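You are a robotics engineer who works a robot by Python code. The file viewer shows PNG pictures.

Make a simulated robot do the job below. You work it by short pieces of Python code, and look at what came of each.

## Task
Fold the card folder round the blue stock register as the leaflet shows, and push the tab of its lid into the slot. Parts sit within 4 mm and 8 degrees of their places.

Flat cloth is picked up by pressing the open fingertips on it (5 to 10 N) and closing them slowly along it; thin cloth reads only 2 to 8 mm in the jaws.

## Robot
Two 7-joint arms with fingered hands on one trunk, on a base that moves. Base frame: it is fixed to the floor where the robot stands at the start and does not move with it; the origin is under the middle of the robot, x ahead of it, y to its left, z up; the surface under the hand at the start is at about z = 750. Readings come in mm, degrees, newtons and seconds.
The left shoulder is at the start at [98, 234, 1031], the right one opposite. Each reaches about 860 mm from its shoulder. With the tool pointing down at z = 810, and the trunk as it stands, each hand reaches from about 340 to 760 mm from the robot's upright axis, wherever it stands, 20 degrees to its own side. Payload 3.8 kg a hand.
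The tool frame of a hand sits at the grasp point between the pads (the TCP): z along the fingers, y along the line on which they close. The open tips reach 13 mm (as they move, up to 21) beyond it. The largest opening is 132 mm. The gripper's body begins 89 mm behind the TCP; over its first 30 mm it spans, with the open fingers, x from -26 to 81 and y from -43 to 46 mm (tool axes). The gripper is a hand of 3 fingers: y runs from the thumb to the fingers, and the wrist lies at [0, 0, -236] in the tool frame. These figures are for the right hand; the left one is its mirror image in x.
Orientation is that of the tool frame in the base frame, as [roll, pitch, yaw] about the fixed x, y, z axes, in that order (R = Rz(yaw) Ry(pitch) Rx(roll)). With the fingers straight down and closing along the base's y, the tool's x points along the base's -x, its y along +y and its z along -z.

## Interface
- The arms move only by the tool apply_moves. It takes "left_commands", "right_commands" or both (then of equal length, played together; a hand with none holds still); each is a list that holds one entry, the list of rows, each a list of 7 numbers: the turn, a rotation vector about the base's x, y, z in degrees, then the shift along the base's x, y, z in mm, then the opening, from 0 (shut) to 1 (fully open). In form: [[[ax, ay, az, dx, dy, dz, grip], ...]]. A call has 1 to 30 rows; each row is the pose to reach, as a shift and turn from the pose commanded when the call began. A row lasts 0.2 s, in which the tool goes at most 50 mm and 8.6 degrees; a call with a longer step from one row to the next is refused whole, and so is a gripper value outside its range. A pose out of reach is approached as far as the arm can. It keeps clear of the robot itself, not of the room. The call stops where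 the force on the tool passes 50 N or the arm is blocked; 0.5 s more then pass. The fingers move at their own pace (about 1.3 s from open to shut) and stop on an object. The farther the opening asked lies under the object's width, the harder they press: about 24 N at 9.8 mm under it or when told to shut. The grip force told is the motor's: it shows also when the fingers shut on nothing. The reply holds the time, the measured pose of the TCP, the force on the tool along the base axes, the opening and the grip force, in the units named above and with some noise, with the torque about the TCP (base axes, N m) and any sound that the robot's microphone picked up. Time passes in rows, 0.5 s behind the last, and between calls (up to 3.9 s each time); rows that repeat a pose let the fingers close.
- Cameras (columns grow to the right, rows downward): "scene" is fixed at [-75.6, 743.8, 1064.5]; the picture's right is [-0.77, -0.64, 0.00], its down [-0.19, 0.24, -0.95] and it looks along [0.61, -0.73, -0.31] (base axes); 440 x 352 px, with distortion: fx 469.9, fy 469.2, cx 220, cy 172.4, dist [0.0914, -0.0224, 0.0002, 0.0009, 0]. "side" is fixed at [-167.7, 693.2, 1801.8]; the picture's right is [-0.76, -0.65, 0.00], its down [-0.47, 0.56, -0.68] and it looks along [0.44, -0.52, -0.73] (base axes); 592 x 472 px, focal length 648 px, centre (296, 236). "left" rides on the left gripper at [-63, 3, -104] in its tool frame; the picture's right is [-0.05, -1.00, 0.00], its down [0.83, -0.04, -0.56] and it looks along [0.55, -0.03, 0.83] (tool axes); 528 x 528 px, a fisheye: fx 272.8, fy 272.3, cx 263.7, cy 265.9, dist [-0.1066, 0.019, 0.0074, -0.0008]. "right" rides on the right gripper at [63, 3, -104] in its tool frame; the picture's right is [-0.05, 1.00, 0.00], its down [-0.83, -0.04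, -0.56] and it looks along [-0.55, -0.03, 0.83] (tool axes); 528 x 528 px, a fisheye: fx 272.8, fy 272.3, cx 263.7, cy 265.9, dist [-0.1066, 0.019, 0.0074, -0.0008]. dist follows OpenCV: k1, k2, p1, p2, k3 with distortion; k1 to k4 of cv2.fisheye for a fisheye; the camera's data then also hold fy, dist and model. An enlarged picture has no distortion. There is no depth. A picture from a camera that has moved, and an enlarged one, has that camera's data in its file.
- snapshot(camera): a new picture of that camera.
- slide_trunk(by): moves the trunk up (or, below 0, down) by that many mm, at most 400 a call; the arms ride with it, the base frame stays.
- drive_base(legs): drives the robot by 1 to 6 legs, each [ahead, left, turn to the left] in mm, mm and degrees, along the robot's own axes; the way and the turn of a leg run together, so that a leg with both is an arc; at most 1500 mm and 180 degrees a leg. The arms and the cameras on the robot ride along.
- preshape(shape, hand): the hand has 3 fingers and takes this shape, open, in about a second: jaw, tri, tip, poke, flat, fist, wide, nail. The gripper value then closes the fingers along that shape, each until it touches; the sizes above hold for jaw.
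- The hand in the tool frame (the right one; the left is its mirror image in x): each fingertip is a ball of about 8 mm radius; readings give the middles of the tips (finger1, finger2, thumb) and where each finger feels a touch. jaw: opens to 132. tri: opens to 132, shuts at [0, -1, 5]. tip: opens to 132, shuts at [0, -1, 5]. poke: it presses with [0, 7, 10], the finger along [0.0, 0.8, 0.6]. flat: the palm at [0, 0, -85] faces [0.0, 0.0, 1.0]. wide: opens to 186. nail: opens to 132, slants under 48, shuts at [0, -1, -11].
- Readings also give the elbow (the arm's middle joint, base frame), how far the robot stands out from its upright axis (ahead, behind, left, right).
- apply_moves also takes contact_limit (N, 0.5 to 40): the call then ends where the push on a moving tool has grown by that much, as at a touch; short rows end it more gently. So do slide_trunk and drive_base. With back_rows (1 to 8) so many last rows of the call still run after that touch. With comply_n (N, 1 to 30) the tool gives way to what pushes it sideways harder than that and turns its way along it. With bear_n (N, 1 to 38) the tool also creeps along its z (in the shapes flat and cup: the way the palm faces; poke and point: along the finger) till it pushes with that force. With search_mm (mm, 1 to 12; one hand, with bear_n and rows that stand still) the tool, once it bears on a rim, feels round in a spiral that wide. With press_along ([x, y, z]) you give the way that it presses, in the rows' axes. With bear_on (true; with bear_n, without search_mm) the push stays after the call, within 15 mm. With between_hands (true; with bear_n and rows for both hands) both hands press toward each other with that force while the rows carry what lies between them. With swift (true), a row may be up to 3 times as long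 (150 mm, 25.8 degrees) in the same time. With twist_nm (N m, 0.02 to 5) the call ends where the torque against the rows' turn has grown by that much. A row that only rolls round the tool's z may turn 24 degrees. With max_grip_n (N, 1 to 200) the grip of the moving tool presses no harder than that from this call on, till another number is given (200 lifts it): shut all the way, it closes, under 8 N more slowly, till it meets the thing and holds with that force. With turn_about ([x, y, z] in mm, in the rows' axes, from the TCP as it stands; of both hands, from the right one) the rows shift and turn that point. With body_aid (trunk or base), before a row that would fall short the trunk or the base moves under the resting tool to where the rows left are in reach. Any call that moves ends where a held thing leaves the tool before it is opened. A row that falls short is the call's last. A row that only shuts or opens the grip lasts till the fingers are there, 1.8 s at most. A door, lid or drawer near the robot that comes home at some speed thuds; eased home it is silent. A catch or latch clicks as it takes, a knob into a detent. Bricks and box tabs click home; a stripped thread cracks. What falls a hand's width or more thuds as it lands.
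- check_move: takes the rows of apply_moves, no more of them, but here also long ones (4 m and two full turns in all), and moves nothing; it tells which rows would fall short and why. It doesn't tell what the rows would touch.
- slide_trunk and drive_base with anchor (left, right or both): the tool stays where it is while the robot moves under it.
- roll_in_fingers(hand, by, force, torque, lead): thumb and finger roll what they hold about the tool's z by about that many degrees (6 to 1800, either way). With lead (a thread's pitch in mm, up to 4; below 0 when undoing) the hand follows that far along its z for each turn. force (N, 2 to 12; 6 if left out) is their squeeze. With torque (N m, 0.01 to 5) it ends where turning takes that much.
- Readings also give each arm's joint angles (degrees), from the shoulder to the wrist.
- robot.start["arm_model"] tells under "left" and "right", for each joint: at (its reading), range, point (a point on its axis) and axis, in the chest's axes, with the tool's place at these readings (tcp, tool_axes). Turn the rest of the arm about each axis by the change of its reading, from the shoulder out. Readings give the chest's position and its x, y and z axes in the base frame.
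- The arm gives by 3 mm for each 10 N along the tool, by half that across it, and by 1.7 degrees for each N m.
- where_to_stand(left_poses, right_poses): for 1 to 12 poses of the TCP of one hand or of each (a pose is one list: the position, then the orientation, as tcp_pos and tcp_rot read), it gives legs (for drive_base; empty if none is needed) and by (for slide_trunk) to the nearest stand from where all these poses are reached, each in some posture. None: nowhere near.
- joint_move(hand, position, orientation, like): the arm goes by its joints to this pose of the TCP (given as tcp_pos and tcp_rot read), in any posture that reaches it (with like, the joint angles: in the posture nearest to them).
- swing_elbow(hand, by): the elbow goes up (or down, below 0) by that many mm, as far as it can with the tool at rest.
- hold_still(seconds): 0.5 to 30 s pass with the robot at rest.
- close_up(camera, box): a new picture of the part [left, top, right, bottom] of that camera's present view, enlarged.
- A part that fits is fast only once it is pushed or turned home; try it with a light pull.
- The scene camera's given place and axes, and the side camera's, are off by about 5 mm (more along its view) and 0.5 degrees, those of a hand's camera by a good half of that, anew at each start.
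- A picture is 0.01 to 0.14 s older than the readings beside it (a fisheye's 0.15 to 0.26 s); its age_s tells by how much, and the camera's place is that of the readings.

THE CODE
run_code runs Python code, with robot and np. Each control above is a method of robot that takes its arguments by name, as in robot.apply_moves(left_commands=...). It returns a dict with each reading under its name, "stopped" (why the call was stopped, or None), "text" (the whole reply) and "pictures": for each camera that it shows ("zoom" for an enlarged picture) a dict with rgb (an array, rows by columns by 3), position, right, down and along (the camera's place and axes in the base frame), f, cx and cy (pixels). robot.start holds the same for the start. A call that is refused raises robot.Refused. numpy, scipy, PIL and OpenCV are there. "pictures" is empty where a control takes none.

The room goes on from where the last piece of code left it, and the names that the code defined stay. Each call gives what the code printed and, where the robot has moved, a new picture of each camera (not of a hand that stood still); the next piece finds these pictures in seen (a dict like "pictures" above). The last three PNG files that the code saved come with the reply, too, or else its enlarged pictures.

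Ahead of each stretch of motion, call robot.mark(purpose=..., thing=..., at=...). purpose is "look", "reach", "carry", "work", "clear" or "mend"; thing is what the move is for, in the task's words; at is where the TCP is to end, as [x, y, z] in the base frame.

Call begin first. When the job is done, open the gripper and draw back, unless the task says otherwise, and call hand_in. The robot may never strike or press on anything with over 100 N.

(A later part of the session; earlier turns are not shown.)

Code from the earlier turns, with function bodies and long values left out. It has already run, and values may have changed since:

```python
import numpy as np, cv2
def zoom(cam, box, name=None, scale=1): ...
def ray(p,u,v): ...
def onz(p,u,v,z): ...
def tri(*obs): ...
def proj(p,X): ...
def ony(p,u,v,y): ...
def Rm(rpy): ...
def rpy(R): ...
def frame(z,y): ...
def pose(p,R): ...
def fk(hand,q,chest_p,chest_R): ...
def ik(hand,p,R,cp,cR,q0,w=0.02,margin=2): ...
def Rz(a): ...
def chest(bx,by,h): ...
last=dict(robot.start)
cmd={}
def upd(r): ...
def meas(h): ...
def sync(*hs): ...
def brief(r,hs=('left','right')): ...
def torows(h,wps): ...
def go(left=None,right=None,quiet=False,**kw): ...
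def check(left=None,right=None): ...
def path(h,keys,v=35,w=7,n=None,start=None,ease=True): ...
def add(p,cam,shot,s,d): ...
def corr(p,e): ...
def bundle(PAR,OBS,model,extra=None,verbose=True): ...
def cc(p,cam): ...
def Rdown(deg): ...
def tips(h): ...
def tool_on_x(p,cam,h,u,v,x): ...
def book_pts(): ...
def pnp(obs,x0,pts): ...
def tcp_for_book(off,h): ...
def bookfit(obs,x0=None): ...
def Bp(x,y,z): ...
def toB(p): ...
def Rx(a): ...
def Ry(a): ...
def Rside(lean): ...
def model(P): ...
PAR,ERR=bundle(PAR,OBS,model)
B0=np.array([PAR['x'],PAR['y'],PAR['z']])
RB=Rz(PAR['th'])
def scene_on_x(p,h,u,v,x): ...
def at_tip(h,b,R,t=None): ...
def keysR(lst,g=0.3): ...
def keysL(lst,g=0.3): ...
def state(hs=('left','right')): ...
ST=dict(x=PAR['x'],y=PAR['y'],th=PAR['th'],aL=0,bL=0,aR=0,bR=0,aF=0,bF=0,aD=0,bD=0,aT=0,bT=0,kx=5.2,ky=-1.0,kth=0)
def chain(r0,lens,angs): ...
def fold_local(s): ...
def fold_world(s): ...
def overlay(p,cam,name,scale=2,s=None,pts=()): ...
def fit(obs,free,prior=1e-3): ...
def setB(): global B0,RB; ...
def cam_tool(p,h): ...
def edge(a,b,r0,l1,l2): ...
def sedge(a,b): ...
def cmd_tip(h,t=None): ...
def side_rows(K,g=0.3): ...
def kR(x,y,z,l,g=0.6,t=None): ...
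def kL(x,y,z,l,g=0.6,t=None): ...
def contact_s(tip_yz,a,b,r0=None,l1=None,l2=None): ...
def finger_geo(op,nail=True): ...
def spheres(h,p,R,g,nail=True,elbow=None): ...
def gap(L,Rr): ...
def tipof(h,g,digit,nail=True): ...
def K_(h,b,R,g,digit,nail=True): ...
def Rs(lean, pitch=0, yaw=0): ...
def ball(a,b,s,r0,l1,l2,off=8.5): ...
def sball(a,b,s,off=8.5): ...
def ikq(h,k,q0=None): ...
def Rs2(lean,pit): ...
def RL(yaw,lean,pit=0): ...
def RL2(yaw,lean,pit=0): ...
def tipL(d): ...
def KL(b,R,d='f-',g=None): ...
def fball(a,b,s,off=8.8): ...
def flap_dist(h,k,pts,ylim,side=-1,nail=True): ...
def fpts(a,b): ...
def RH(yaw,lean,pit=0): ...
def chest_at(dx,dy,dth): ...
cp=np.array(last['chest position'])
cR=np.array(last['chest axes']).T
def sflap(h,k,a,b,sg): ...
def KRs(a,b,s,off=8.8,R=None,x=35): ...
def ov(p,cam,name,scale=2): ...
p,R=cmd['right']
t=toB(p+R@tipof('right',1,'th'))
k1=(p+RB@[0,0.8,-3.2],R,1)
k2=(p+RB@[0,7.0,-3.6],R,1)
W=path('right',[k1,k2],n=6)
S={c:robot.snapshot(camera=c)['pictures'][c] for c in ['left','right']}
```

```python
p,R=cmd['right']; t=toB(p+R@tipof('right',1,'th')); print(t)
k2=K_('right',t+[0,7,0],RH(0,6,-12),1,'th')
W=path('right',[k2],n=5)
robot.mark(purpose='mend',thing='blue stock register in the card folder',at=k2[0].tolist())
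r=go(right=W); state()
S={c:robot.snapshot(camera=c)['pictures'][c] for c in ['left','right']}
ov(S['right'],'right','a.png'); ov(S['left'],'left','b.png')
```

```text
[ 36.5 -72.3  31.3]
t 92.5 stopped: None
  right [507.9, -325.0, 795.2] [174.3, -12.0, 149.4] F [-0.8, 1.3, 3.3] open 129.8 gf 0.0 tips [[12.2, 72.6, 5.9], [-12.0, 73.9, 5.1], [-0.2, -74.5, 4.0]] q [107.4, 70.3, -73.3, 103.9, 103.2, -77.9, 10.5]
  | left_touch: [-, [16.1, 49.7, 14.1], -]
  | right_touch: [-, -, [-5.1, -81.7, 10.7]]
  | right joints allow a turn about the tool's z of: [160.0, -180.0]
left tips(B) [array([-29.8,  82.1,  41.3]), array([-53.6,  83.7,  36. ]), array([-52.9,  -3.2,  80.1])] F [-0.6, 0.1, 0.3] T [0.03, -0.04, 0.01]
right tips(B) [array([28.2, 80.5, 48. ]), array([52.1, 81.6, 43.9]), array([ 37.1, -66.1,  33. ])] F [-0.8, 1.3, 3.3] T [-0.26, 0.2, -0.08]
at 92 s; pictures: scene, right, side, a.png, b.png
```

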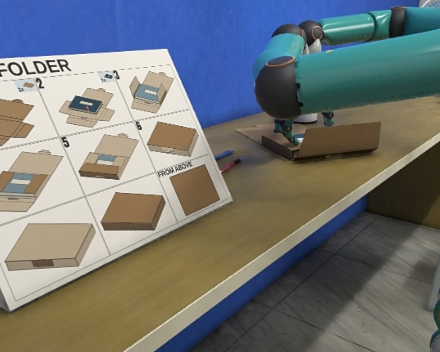

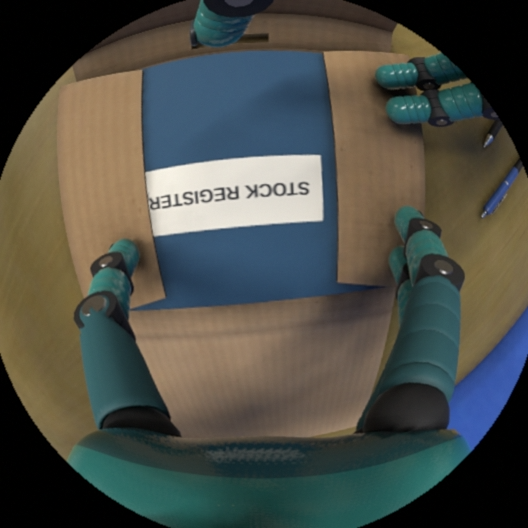

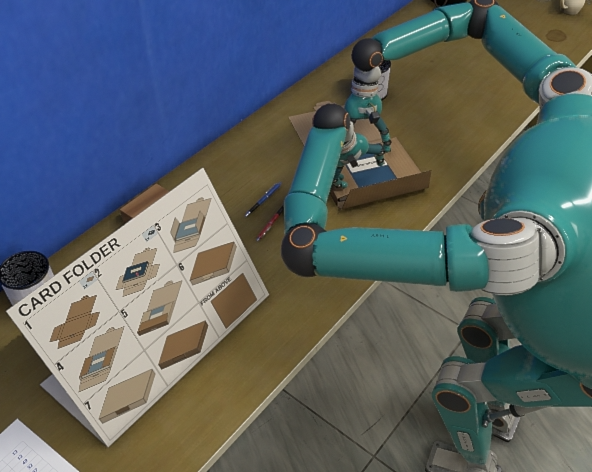

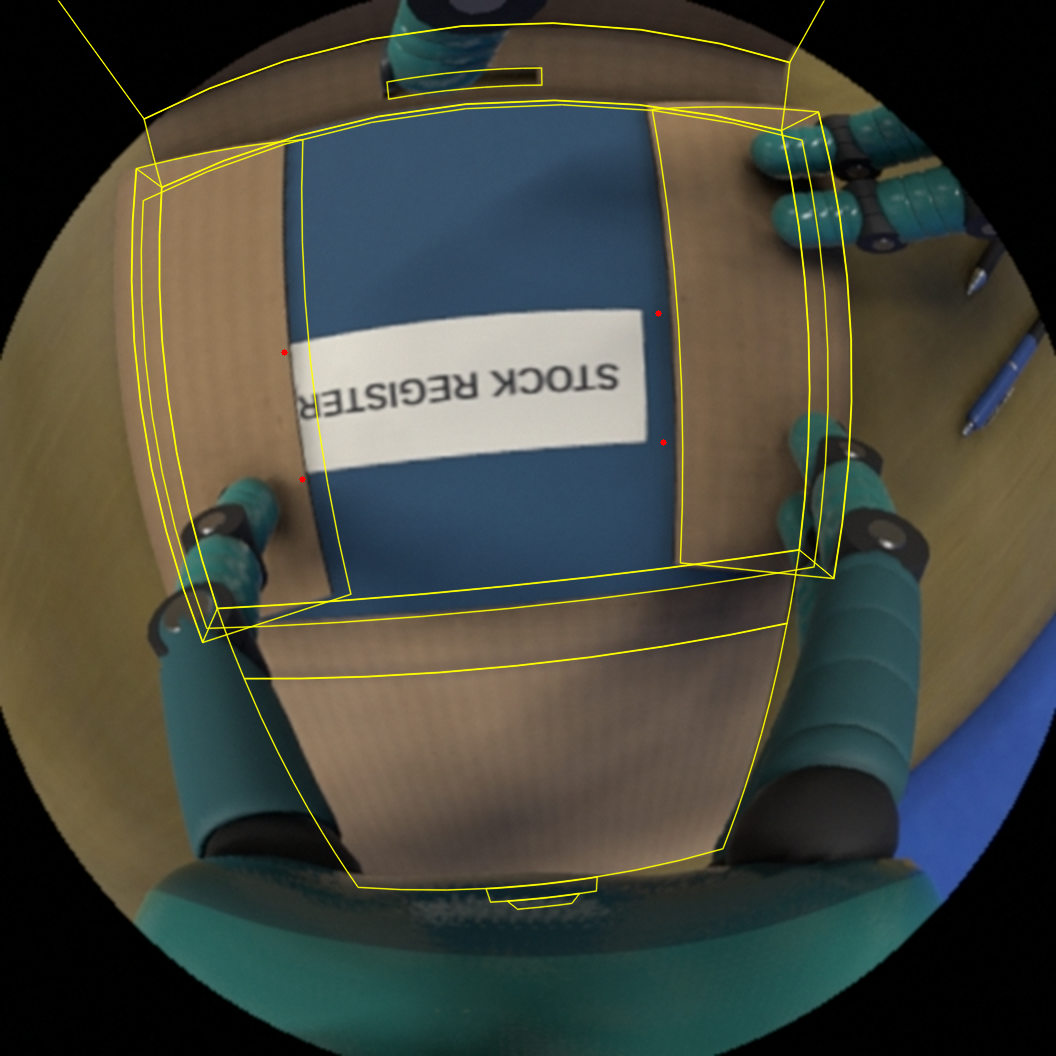

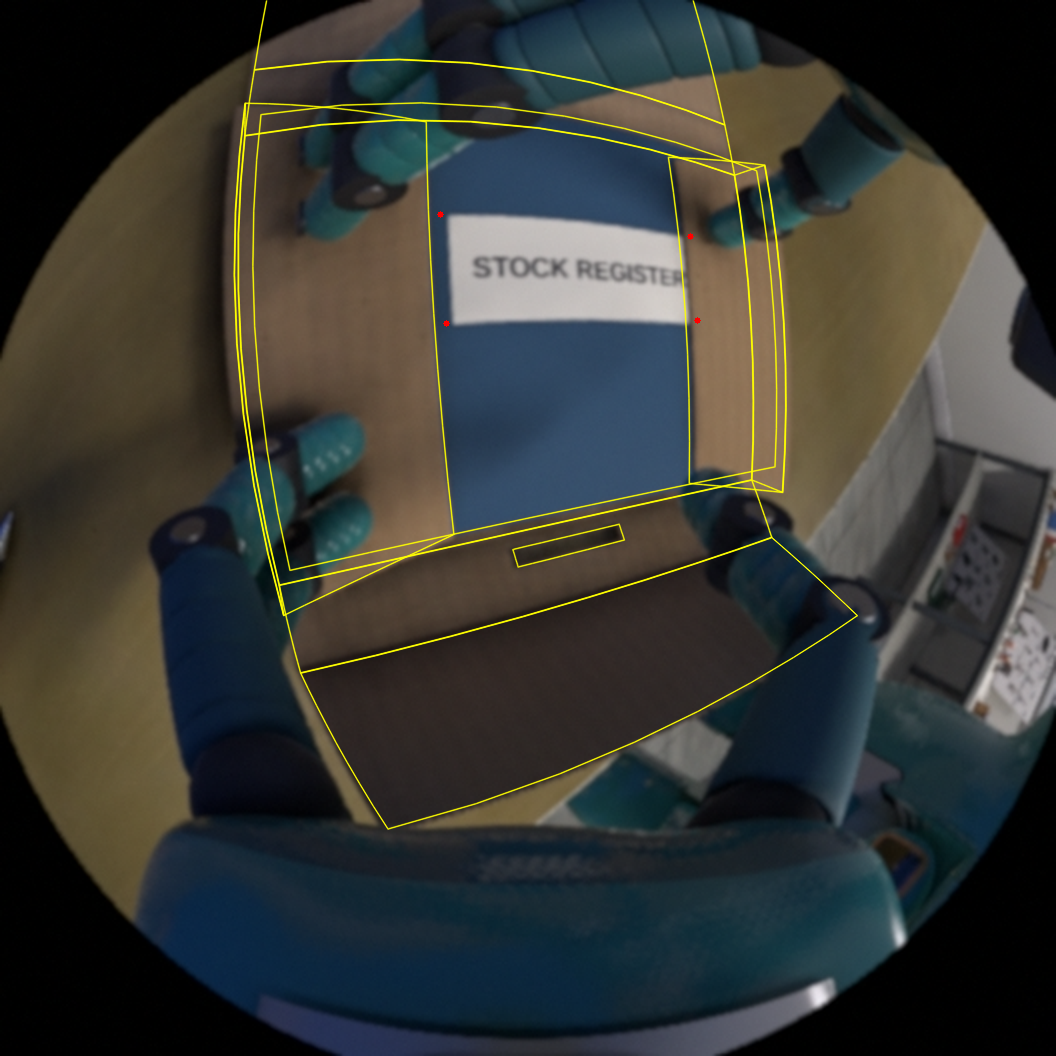

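```python
R6=RH(0,7,-12)
ks=[K_('right',(36,-69,34.8),R6,1,'th'),K_('right',(34,-88,36.3),R6,1,'th')]
W=path('right',ks,n=5)
k3=K_('right',(34,-87,29.3),R6,1,'th'); k4=K_('right',(34,-74.5,28.6),R6,1,'th')
W+=path('right',[k3],n=2,start=ks[-1])+path('right',[k4],n=5,start=k3)+[k4]*2
print([gap((cmd['left'][0],cmd['left'][1],0.6),k)[0] for k in W])
robot.mark(purpose='mend',thing='blue stock register in the card folder',at=k4[0].tolist())
r=go(right=W); state()
S={c:robot.snapshot(camera=c)['pictures'][c] for c in ['left','right']}
ov(S['right'],'right','a.png'); ov(S['left'],'left','b.png')
```

```text
[41.8, 42.4, 43.0, 44.2, 45.2, 44.3, 43.6, 43.0, 42.0, 41.1, 40.4, 40.0, 40.0, 40.0]
t 95.8 stopped: None
  right [499.2, -332.4, 793.9] [174.4, -12.1, 149.5] F [-1.6, -2.2, 8.0] open 131.1 gf 0.0 tips [[12.2, 72.6, 5.9], [-12.0, 73.9, 5.1], [-0.7, -75.2, 3.0]] q [108.4, 72.5, -74.5, 106.4, 104.0, -77.1, 10.8]
  | left_touch: [-, [15.8, 50.3, 13.5], -]
  | right_touch: [-, -, [-5.1, -85.0, 9.9]]
  | right joints allow a turn about the tool's z of: [160.0, -180.0]
left tips(B) [array([-29.9,  81.8,  41.3]), array([-53.7,  83.4,  36. ]), array([-53. ,  -3.5,  80.1])] F [0.2, -0.3, 1.5] T [0.04, 0.01, -0.04]
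right tips(B) [array([24.3, 69.7, 46.6]), array([48.1, 70.9, 42.5]), array([ 34.1, -77.7,  32.7])] F [-1.6, -2.2, 8.0] T [-0.65, 0.34, 0.03]
at 96 s; pictures: scene, right, side, a.png, b.png
```

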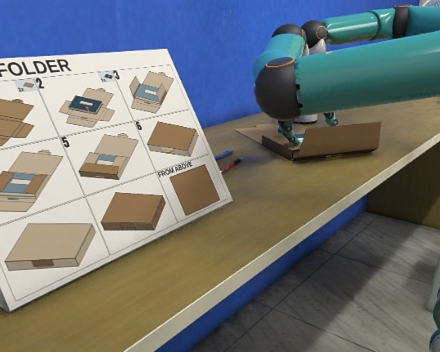

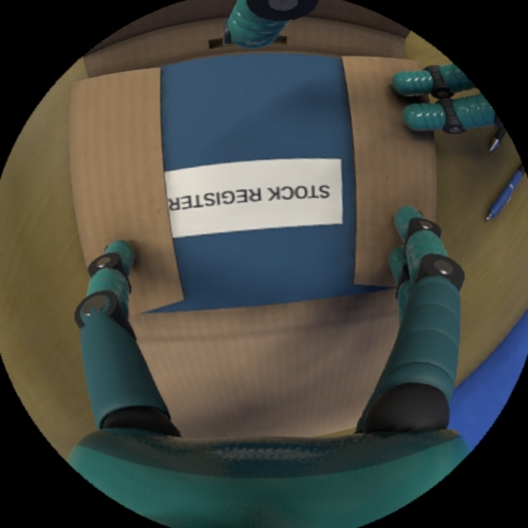

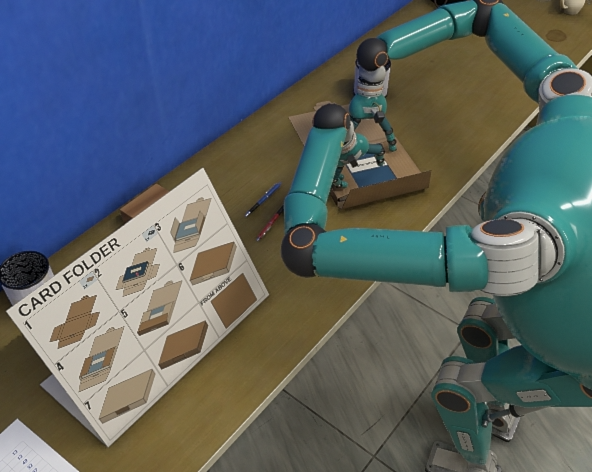

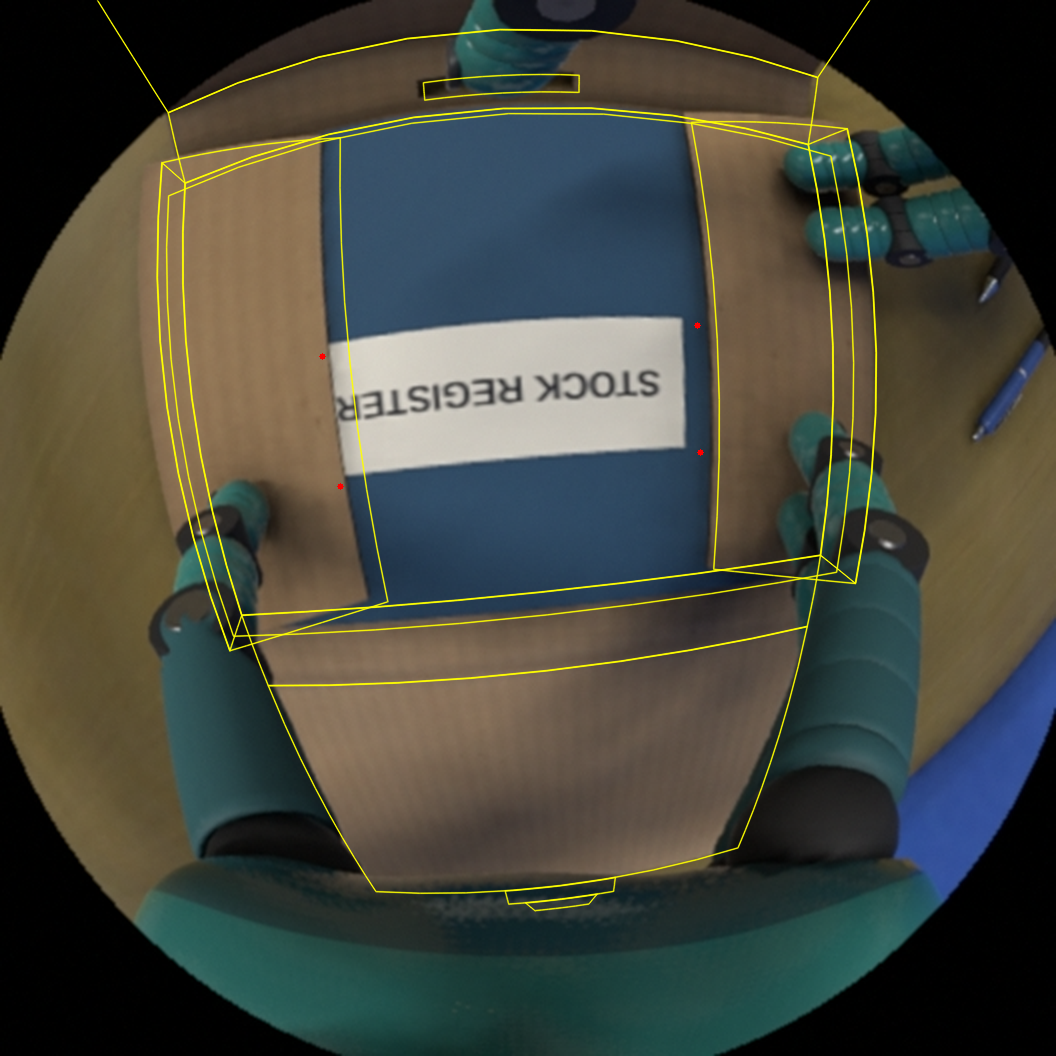

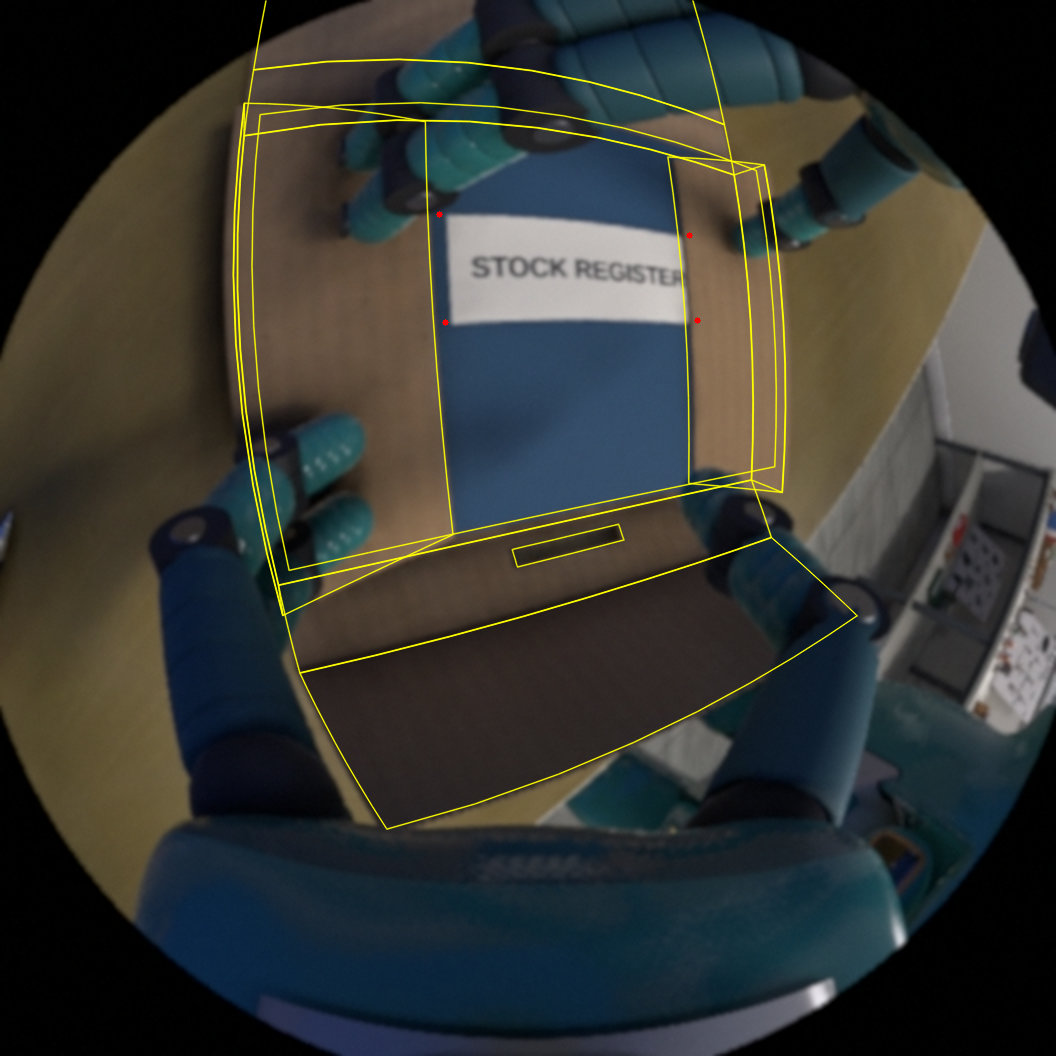

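```python
k5=K_('right',(34,-73.5,24.8),R6,1,'th'); k6=K_('right',(34,-67,24.2),R6,1,'th')
W=path('right',[k5],n=2)+path('right',[k6],n=4,start=k5)+[k6]*2
robot.mark(purpose='mend',thing='blue stock register in the card folder',at=k6[0].tolist())
r=go(right=W); state()
S={c:robot.snapshot(camera=c)['pictures'][c] for c in ['left','right']}
ov(S['right'],'right','a.png'); ov(S['left'],'left','b.png')
```

```text
t 97.9 stopped: None
  right [501.6, -327.5, 793.6] [175.4, -11.9, 149.3] F [-2.0, -4.4, 14.2] open 131.7 gf 0.1 tips [[12.2, 72.6, 5.9], [-12.0, 73.9, 5.1], [0.1, -78.1, 3.3]] q [108.7, 70.7, -74.8, 104.5, 103.9, -78.1, 11.0]
  | left_touch: [-, [15.8, 50.3, 14.7], -]
  | right_touch: [-, -, [-5.8, -86.1, 9.3]]
  | right joints allow a turn about the tool's z of: [160.0, -180.0]
left tips(B) [array([-30.5,  81.4,  41.8]), array([-53.7,  81.3,  35.5]), array([-53.7,  -3.9,  80.6])] F [0.1, 0.1, 2.0] T [0.01, -0.03, 0.0]
right tips(B) [array([23.9, 75.2, 45.1]), array([47.7, 76.3, 41. ]), array([ 32.9, -75.3,  33.3])] F [-2.0, -4.4, 14.2] T [-1.13, 0.61, 0.06]
at 98 s; pictures: scene, right, side, a.png, b.png
```

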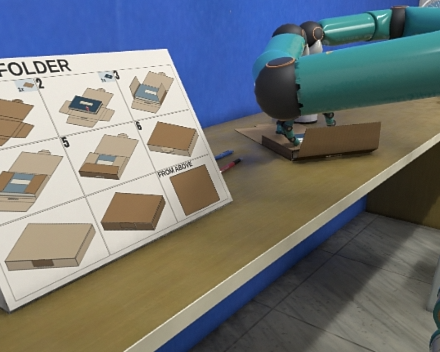

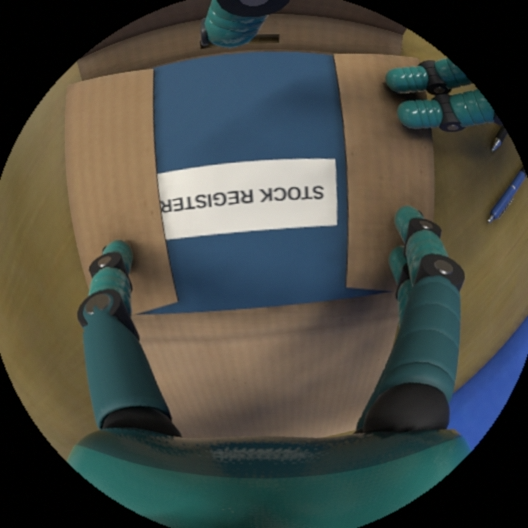

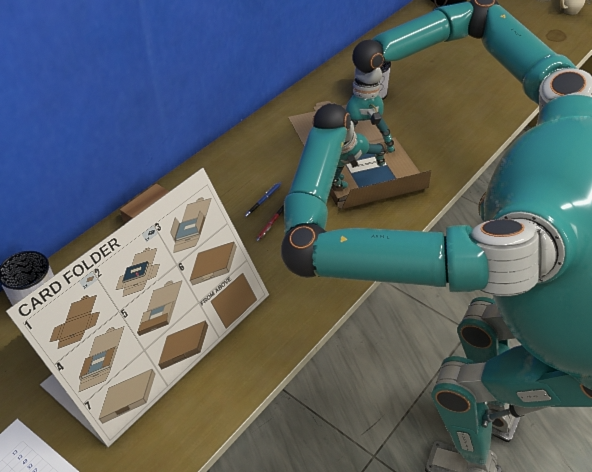

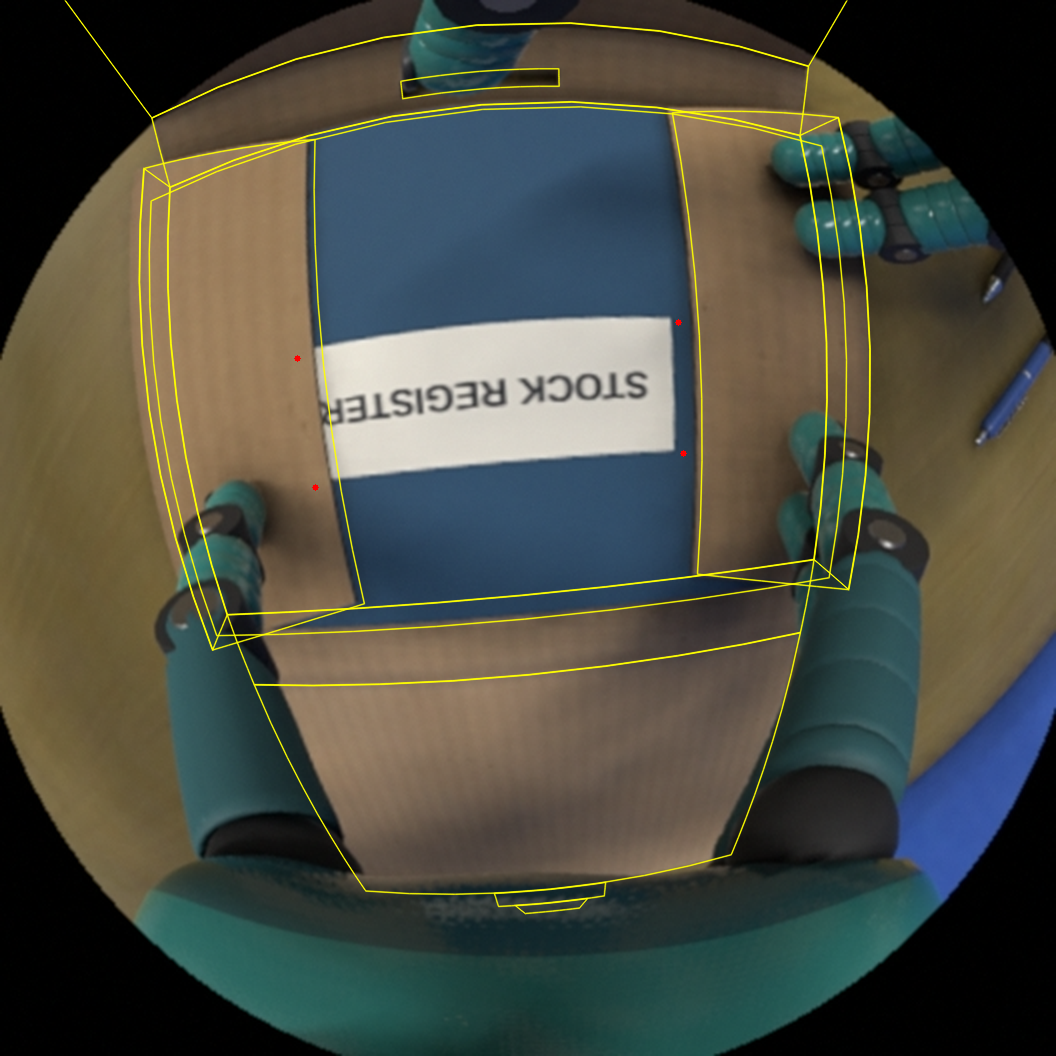

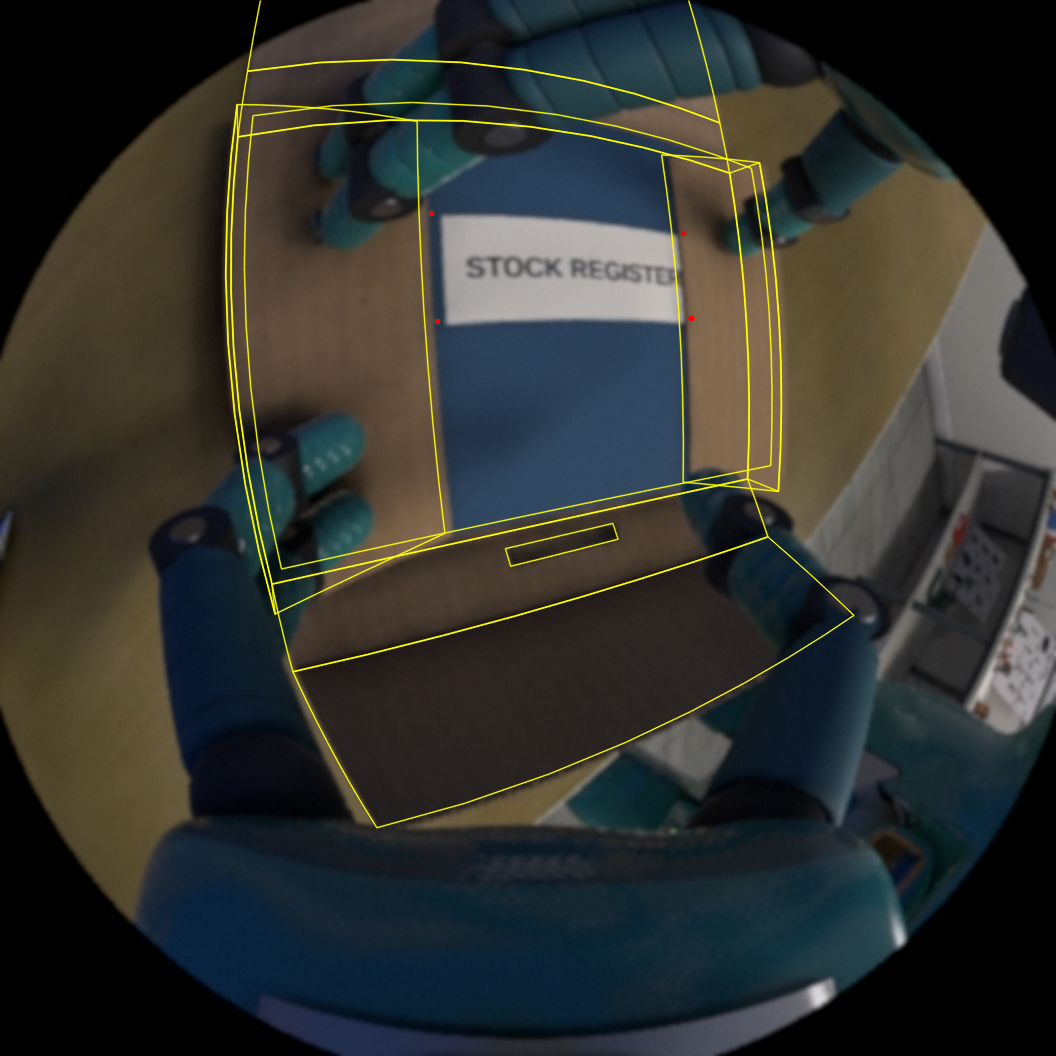

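```python
k7=K_('right',(34,-64.3,24.2),R6,1,'th'); k8=K_('right',(34,-72,32.2),R6,1,'th')
RD=RH(0,1.0,-13)
k9=K_('right',(35,-80.5,32.8),RD,1,'th')
print(toB(k9[0]+k9[1]@tipof('right',1,'f-')))
W=path('right',[k7],n=2)+[k7]+path('right',[k8],n=3,start=k7)+path('right',[k9],n=4,start=k8)+[k9]*2
robot.mark(purpose='work',thing='side flaps of the card folder',at=k9[0].tolist())
r=go(right=W); state()
S={c:robot.snapshot(camera=c)['pictures'][c] for c in ['left','right']}
ST.update(aR=90,bR=95,aL=91,bL=94)
ov(S['right'],'right','a.png'); ov(S['left'],'left','b.png')
```

```text
[47.2 68.1 32.1]
t 100.4 stopped: None
  right [497.6, -334.5, 789.3] [179.2, -13.1, 149.7] F [0.8, 0.3, 1.7] open 130.2 gf 0.1 tips [[12.2, 72.6, 5.9], [-12.0, 73.9, 5.1], [-0.5, -72.4, 3.6]] q [108.9, 69.6, -75.2, 102.7, 105.5, -81.6, 9.6]
  | left_touch: [-, [15.7, 50.1, 14.2], -]
  | right_touch: [-, -, [-3.3, -77.6, 11.7]]
  | right joints allow a turn about the tool's z of: [160.0, -180.0]
left tips(B) [array([-30. ,  83.1,  40.6]), array([-53.4,  82.4,  34.4]), array([-53.2,  -2.2,  79.5])] F [0.1, 0.0, 1.0] T [0.04, -0.02, -0.04]
right tips(B) [array([22.4, 66.9, 36.3]), array([46.2, 68.2, 31.6]), array([ 35. , -78.1,  33.7])] F [0.8, 0.3, 1.7] T [-0.08, 0.05, 0.01]
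at 101 s; pictures: scene, right, side, a.png, b.png
```

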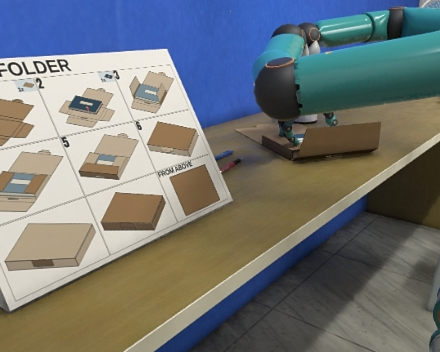

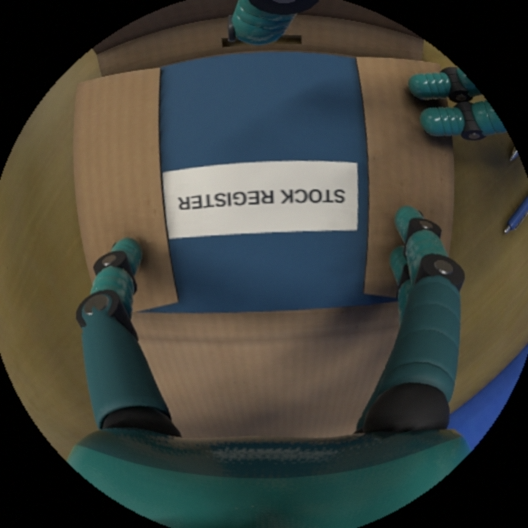

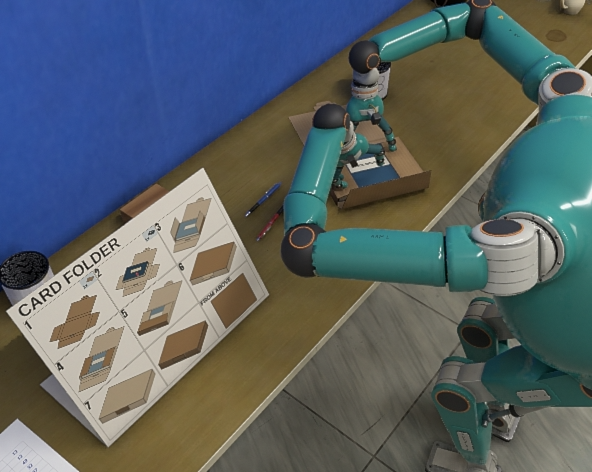

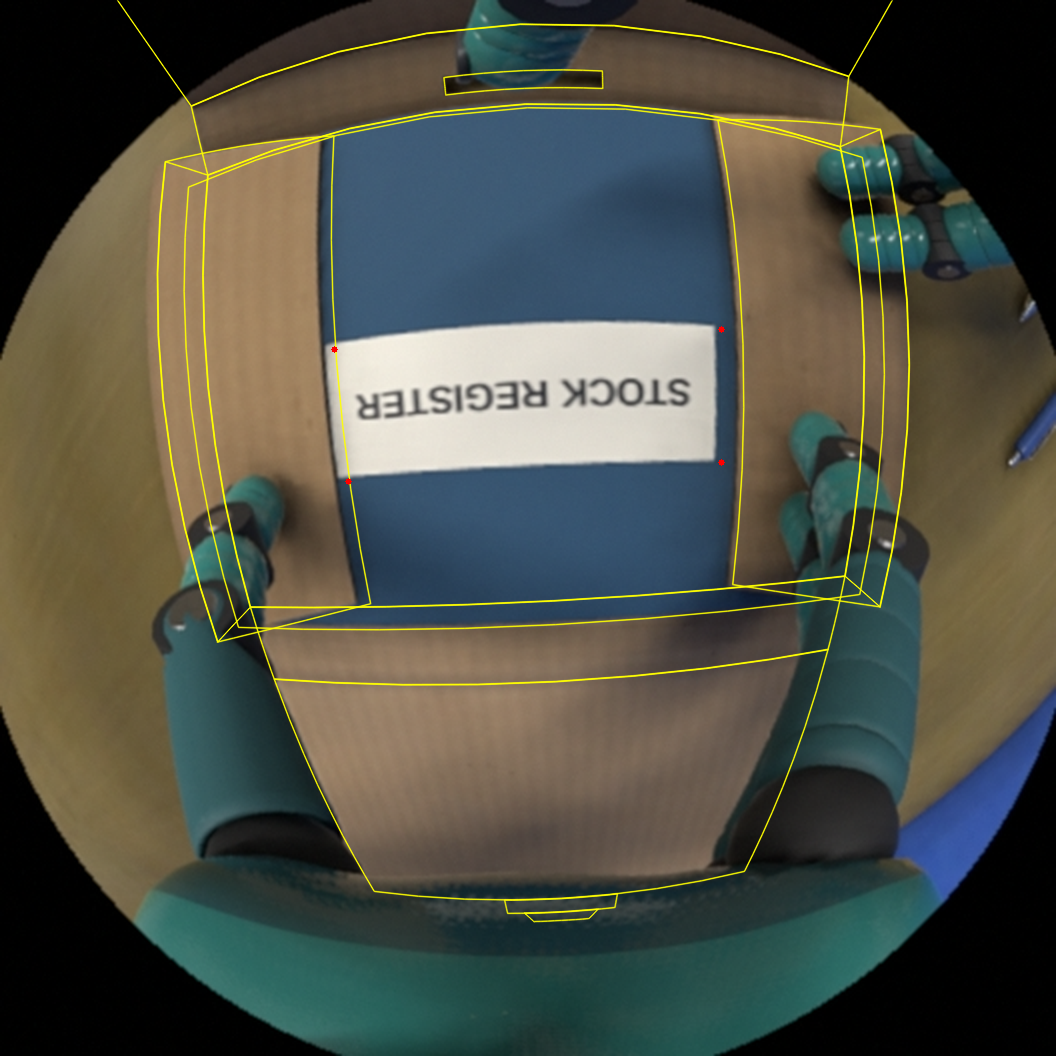

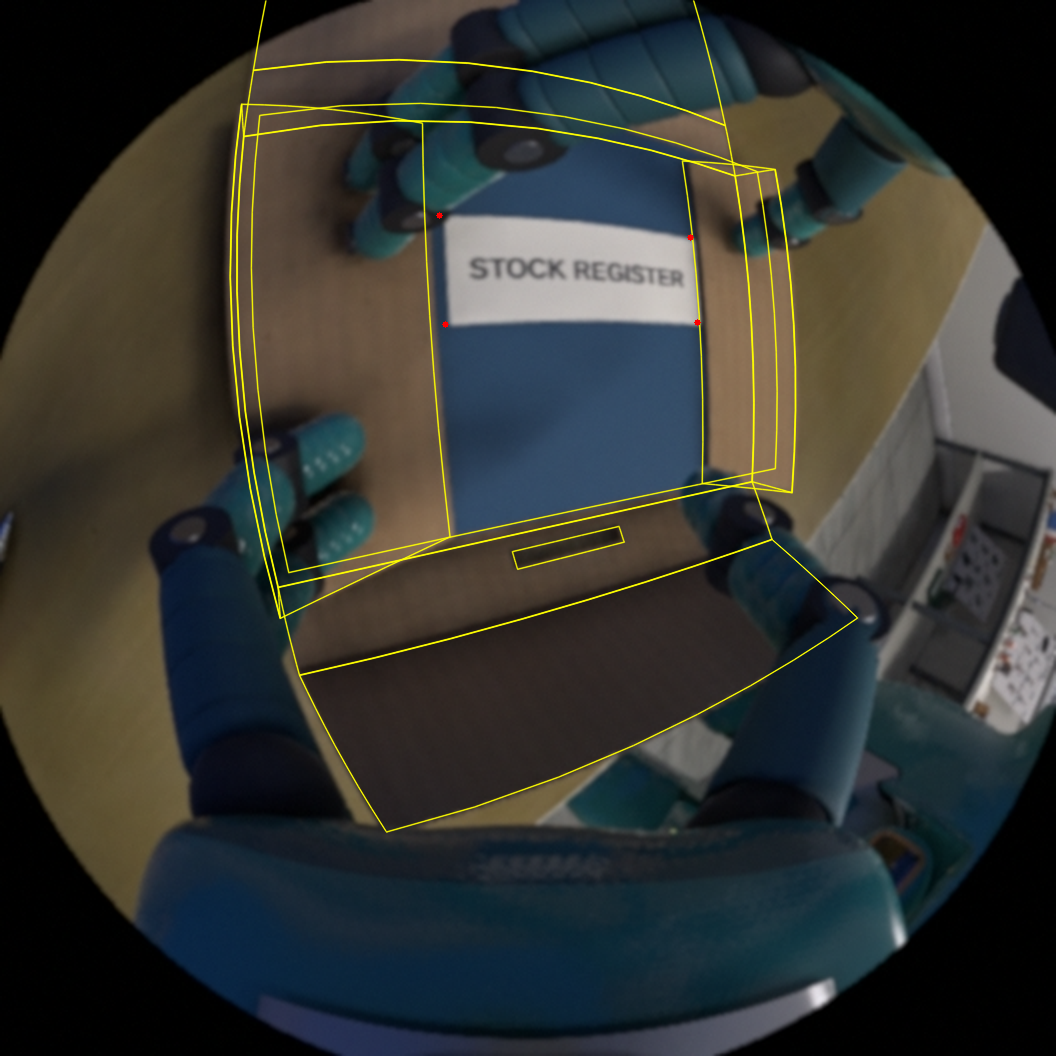

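```python
ST.update(kx=3.9,ky=-1.4,aR=85,bR=99)
def rect_dist(P,pa,pb,w0,w1=None):
    """distance of points P (blank frame) from a panel given by its two ends in the x-z plane and its half width"""
    w1=w0 if w1 is None else w1
    pa=np.array(pa);pb=np.array(pb);d=pb-pa; Q=P[:,[0,2]]
    t=np.clip((Q-pa)@d/(d@d),0,1); return np.hypot(np.linalg.norm(Q-pa-np.outer(t,d),axis=1),np.maximum(np.abs(P[:,1])-(w0+(w1-w0)*t),0))-0.8
def lidpts(a,b,at=0,bt=0): return chain(PAR['a'],[PAR['dw'],PAR['dl'],PAR['t1'],PAR['g1']],[a,b,at,bt])
def lid_dist(h,k,a,b,at=0,bt=0,nail=True,skip=()):
    Cc,rr,nn=spheres(h,*k,nail=nail); P=(Cc-B0)@RB; c=lidpts(a,b,at,bt)
    D=np.min([rect_dist(P,c[0],c[1],110.5),rect_dist(P,c[1],c[2],110.2),rect_dist(P,c[2],c[3],32),rect_dist(P,c[3],c[4],22,17)],axis=0)-rr
    if skip: D=np.where([n in skip for n in nn],1e3,D)
    i=D.argmin(); return round(float(D[i]),1),nn[i]
def low_tip(h,R,g,dig):
    if dig=='th': return 'th'
    return min(('f+','f-'),key=lambda d:(R@tipof(h,g,d))[2])
res=[]
KDh=(cmd['right'][0],cmd['right'][1],1.0)
import itertools
for g,dig in ((0.6,'f'),(0.4,'f'),(0.1,'f'),(0.6,'th'),(1.0,'th')):
  for yaw in (0,30,60,90):
    for lean in ((-15,-30,-45,-60) if dig=='f' else (0,8)):
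      for pit in (-60,-45,-30,-15,0,15,30,45,60):
        R=RH(yaw,lean,pit)
        if R[2,2]>-0.45: continue
        d=low_tip('left',R,g,dig); k=K_('left',(-58,94,40.5),R,g,d)
        Cc,rr,nn=spheres('left',*k); P=(Cc-B0)@RB
        box=np.linalg.norm(np.maximum(np.abs(P-[0,0,16])-[82,111,15.8],0),axis=1)-rr
        if box.min()<-1.5 or (P[:,2]-rr).min()<8: continue
        dl=min(lid_dist('left',k,90,90-ps)[0] for ps in (14,20,28,36,45,60))
        if dl<1: continue
        q,e,er=ik('left',k[0],k[1],cp,cR,last['left_joint angles'])
        res.append((dl,g,d,yaw,lean,pit,gap(k,KDh)[0],round(e+er,1),q.round(0).tolist()))
for x in sorted(res,key=lambda t:-t[0])[:45]: print(x)
```

```text
(5.3, 0.6, 'th', 0, 8, 60, 68.4, np.float64(3.0), [58.0, 41.0, -35.0, 133.0, -162.0, 71.0, -56.0])
(5.2, 0.6, 'th', 0, 0, 60, 68.4, np.float64(0.0), [63.0, 51.0, -42.0, 130.0, -154.0, 57.0, -50.0])
(5.2, 1.0, 'th', 0, 0, 60, 68.4, np.float64(0.0), [63.0, 54.0, -40.0, 127.0, -150.0, 53.0, -54.0])
(5.2, 1.0, 'th', 0, 8, 60, 68.4, np.float64(0.0), [64.0, 53.0, -44.0, 132.0, -162.0, 64.0, -44.0])
(5.0, 1.0, 'th', 30, 0, 60, 68.5, np.float64(0.5), [151.0, 28.0, -141.0, 137.0, -162.0, 78.0, 68.0])
(3.8, 1.0, 'th', 30, 8, 60, 68.6, np.float64(0.1), [116.0, 44.0, -102.0, 137.0, -162.0, 102.0, 27.0])
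(3.4, 1.0, 'th', 90, 0, -60, 68.7, np.float64(0.0), [91.0, 52.0, -61.0, 83.0, -45.0, 82.0, 0.0])
(2.7, 1.0, 'th', 90, 8, -60, 68.8, np.float64(0.0), [95.0, 46.0, -62.0, 73.0, -45.0, 93.0, -1.0])
(1.6, 0.6, 'th', 90, 0, -60, 68.7, np.float64(0.0), [93.0, 47.0, -60.0, 77.0, -46.0, 85.0, 0.0])
(1.1, 1.0, 'th', 60, 0, 60, 68.7, np.float64(0.0), [128.0, 26.0, -108.0, 127.0, -134.0, 113.0, 60.0])
at 101 s; pictures: none, as the robot has not moved
```

```python
res=[]
for bx,by in ((-58,97),(-66,98)):
 for g in (0.55,0.8,1.0):
  for yaw in (-75,-60,-45,-30,-15,0):
    for lean in (-10,0,10):
      for pit in (35,45,55,62):
        R=RH(yaw,lean,pit); k=K_('left',(bx,by,40.3),R,g,'th')
        Cc,rr,nn=spheres('left',*k); P=(Cc-B0)@RB
        box=np.linalg.norm(np.maximum(np.abs(P-[0,0,16])-[82,111,15.8],0),axis=1)-rr
        oth=np.array([not n.startswith('th') for n in nn])
        if box.min()<-1.5 or box[oth].min()<6 or (P[:,2]-rr).min()<10: continue
        psmin=None
        for ps in (60,45,36,28,24,20,18,16,14,12,10,8):
            if lid_dist('left',k,90,90-ps)[0]<2: break
            psmin=ps
        if psmin is None or psmin>16: continue
        q,e,er=ik('left',k[0],k[1],cp,cR,last['left_joint angles'])
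        if e+er>0.3: continue
        res.append((psmin,bx,g,yaw,lean,pit,lid_dist('left',k,90,90-16),q.round(0).tolist()))
for x in sorted(res,key=lambda t:(t[0],-t[6][0]))[:60]: print(x)
```

```text
(12, -66, 0.55, -30, 10, 62, (17.8, 'th_mid'), [70.0, 61.0, -48.0, 120.0, -124.0, 33.0, -83.0])
(12, -66, 0.55, -45, 10, 62, (17.3, 'th_mid'), [69.0, 55.0, -40.0, 108.0, -89.0, 41.0, -125.0])
(12, -66, 0.55, -15, 10, 62, (17.3, 'th_mid'), [61.0, 53.0, -40.0, 130.0, -151.0, 50.0, -60.0])
(12, -66, 0.55, -15, 0, 62, (16.7, 'th_mid'), [65.0, 58.0, -43.0, 123.0, -131.0, 38.0, -73.0])
(12, -66, 0.8, -15, 10, 62, (16.6, 'th_mid'), [61.0, 55.0, -39.0, 128.0, -148.0, 48.0, -62.0])
(12, -66, 0.55, -30, 0, 62, (16.5, 'th_mid'), [71.0, 58.0, -45.0, 111.0, -95.0, 36.0, -111.0])
(12, -66, 0.8, -30, 10, 62, (16.3, 'th_mid'), [72.0, 62.0, -49.0, 118.0, -119.0, 30.0, -86.0])
(12, -66, 0.55, -60, 10, 62, (16.1, 'th_mid'), [71.0, 44.0, -32.0, 94.0, -78.0, 61.0, -147.0])
(12, -66, 0.55, -15, -10, 62, (16.1, 'th_mid'), [71.0, 61.0, -48.0, 114.0, -102.0, 30.0, -96.0])
(12, -66, 0.55, 0, -10, 62, (16.0, 'th_mid'), [60.0, 55.0, -39.0, 125.0, -138.0, 43.0, -64.0])
(12, -66, 0.55, 0, 0, 62, (16.0, 'th_mid'), [59.0, 51.0, -40.0, 131.0, -156.0, 55.0, -52.0])
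(12, -66, 0.8, 0, -10, 62, (16.0, 'th_mid'), [61.0, 57.0, -39.0, 123.0, -134.0, 40.0, -67.0])
(12, -66, 0.8, 0, 0, 62, (16.0, 'th_mid'), [59.0, 53.0, -38.0, 130.0, -153.0, 53.0, -54.0])
(12, -66, 1.0, 0, 0, 62, (16.0, 'th_mid'), [58.0, 54.0, -37.0, 128.0, -151.0, 51.0, -56.0])
(12, -66, 0.8, -15, 0, 62, (15.9, 'th_mid'), [67.0, 60.0, -44.0, 120.0, -127.0, 36.0, -75.0])
(12, -66, 1.0, -15, 10, 62, (15.8, 'th_mid'), [62.0, 57.0, -39.0, 126.0, -146.0, 46.0, -64.0])
(12, -66, 0.55, -45, 0, 62, (15.5, 'th_mid'), [70.0, 47.0, -33.0, 97.0, -80.0, 57.0, -138.0])
(12, -66, 0.8, -15, -10, 62, (15.3, 'th_mid'), [71.0, 60.0, -46.0, 111.0, -98.0, 32.0, -102.0])
(12, -66, 0.55, -30, -10, 62, (15.2, 'th_mid'), [68.0, 49.0, -34.0, 101.0, -82.0, 52.0, -129.0])
(12, -66, 1.0, -15, 0, 62, (15.1, 'th_mid'), [68.0, 61.0, -45.0, 118.0, -124.0, 33.0, -78.0])
(12, -66, 0.8, -45, 10, 62, (15.0, 'th_mid'), [70.0, 53.0, -38.0, 104.0, -87.0, 44.0, -128.0])
(12, -66, 0.8, -30, 0, 62, (14.9, 'th_mid'), [70.0, 56.0, -42.0, 108.0, -92.0, 38.0, -116.0])
(12, -66, 0.55, -60, 0, 62, (14.6, 'th_mid'), [76.0, 39.0, -32.0, 82.0, -72.0, 73.0, -154.0])
(12, -66, 0.55, -30, 10, 55, (14.6, 'th_mid'), [77.0, 61.0, -51.0, 121.0, -122.0, 41.0, -80.0])
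(12, -66, 0.8, -75, 10, 62, (14.4, 'th_mid'), [81.0, 35.0, -32.0, 73.0, -71.0, 78.0, -164.0])
(12, -66, 1.0, -30, 10, 62, (14.4, 'th_mid'), [74.0, 63.0, -50.0, 115.0, -115.0, 29.0, -90.0])
(12, -66, 0.55, -45, 10, 55, (14.3, 'th_mid'), [77.0, 57.0, -47.0, 109.0, -93.0, 44.0, -117.0])
(12, -66, 0.8, -60, 10, 62, (14.3, 'th_mid'), [73.0, 43.0, -32.0, 90.0, -77.0, 63.0, -149.0])
(12, -58, 0.55, -30, 10, 62, (14.2, 'th_mid'), [71.0, 60.0, -48.0, 119.0, -124.0, 33.0, -83.0])
(12, -66, 0.55, -45, -10, 62, (14.1, 'th_mid'), [74.0, 41.0, -32.0, 86.0, -73.0, 69.0, -146.0])
(12, -66, 0.55, -15, 10, 55, (14.1, 'th_mid'), [71.0, 57.0, -47.0, 129.0, -146.0, 56.0, -56.0])
(12, -66, 0.8, -30, -10, 62, (14.1, 'th_mid'), [69.0, 47.0, -33.0, 97.0, -81.0, 54.0, -131.0])
(12, -66, 1.0, -30, 0, 62, (14.1, 'th_mid'), [70.0, 55.0, -40.0, 105.0, -90.0, 40.0, -119.0])
(12, -66, 1.0, -45, 0, 62, (14.0, 'th_mid'), [73.0, 44.0, -32.0, 90.0, -78.0, 60.0, -142.0])
(12, -66, 0.8, -60, -10, 62, (13.9, 'th_mid'), [85.0, 32.0, -34.0, 62.0, -69.0, 86.0, -163.0])
(12, -66, 0.8, -60, 0, 62, (13.9, 'th_mid'), [79.0, 37.0, -32.0, 77.0, -72.0, 74.0, -156.0])
(12, -66, 0.8, -45, -10, 62, (13.9, 'th_mid'), [76.0, 39.0, -32.0, 81.0, -73.0, 70.0, -148.0])
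(12, -66, 0.8, -45, 0, 62, (13.9, 'th_mid'), [71.0, 45.0, -33.0, 93.0, -79.0, 58.0, -140.0])
(12, -66, 1.0, -60, 0, 62, (13.9, 'th_mid'), [81.0, 36.0, -33.0, 73.0, -72.0, 75.0, -158.0])
(12, -66, 1.0, -60, 10, 62, (13.9, 'th_mid'), [75.0, 42.0, -32.0, 86.0, -76.0, 64.0, -151.0])
(12, -66, 1.0, -45, 10, 62, (13.8, 'th_mid'), [70.0, 51.0, -37.0, 101.0, -86.0, 46.0, -131.0])
(12, -58, 0.55, -15, 10, 62, (13.7, 'th_mid'), [62.0, 53.0, -41.0, 128.0, -151.0, 50.0, -60.0])
(12, -66, 1.0, -75, 10, 62, (13.7, 'th_mid'), [83.0, 34.0, -32.0, 69.0, -71.0, 79.0, -166.0])
(12, -58, 0.55, -45, 10, 62, (13.6, 'th_mid'), [70.0, 54.0, -40.0, 107.0, -90.0, 41.0, -125.0])
(12, -66, 0.55, -15, 0, 55, (13.2, 'th_mid'), [73.0, 60.0, -48.0, 123.0, -127.0, 45.0, -69.0])
(12, -66, 0.55, -30, 0, 55, (13.1, 'th_mid'), [77.0, 59.0, -49.0, 112.0, -98.0, 41.0, -103.0])
(12, -66, 0.8, -15, 10, 55, (13.1, 'th_mid'), [71.0, 58.0, -46.0, 128.0, -143.0, 54.0, -58.0])
(12, -58, 0.55, -15, 0, 62, (13.0, 'th_mid'), [67.0, 57.0, -44.0, 122.0, -131.0, 38.0, -72.0])
(12, -66, 0.55, -60, 10, 55, (12.7, 'th_mid'), [76.0, 48.0, -38.0, 96.0, -81.0, 61.0, -141.0])
(12, -66, 0.8, -30, 10, 55, (12.6, 'th_mid'), [78.0, 62.0, -52.0, 118.0, -118.0, 39.0, -84.0])
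(12, -58, 0.8, -75, 10, 62, (12.0, 'th_mid'), [82.0, 34.0, -32.0, 71.0, -71.0, 78.0, -165.0])
(12, -58, 1.0, -60, 10, 62, (11.5, 'th_mid'), [76.0, 41.0, -32.0, 84.0, -76.0, 64.0, -151.0])
(12, -58, 1.0, -75, 10, 62, (11.3, 'th_mid'), [84.0, 33.0, -33.0, 67.0, -71.0, 79.0, -167.0])
(12, -58, 0.55, -75, 10, 62, (9.8, 'f_dist'), [79.0, 36.0, -32.0, 76.0, -71.0, 77.0, -163.0])
(12, -66, 0.55, -75, 10, 62, (9.8, 'f_dist'), [78.0, 37.0, -31.0, 78.0, -71.0, 77.0, -162.0])
(12, -58, 0.8, -75, 0, 62, (8.0, 'f_dist'), [86.0, 24.0, -23.0, 56.0, -80.0, 95.0, -170.0])
(12, -66, 0.8, -75, 0, 62, (7.4, 'f_dist'), [87.0, 28.0, -31.0, 58.0, -72.0, 91.0, -170.0])
(12, -66, 0.55, -60, -10, 62, (6.7, 'f_dist'), [82.0, 34.0, -33.0, 69.0, -69.0, 85.0, -160.0])
(14, -58, 0.55, -30, 0, 62, (12.7, 'th_mid'), [72.0, 57.0, -45.0, 110.0, -95.0, 36.0, -111.0])
(14, -58, 0.8, -15, 10, 62, (12.7, 'th_mid'), [63.0, 54.0, -40.0, 127.0, -148.0, 48.0, -62.0])
at 101 s; pictures: none, as the robot has not moved
```

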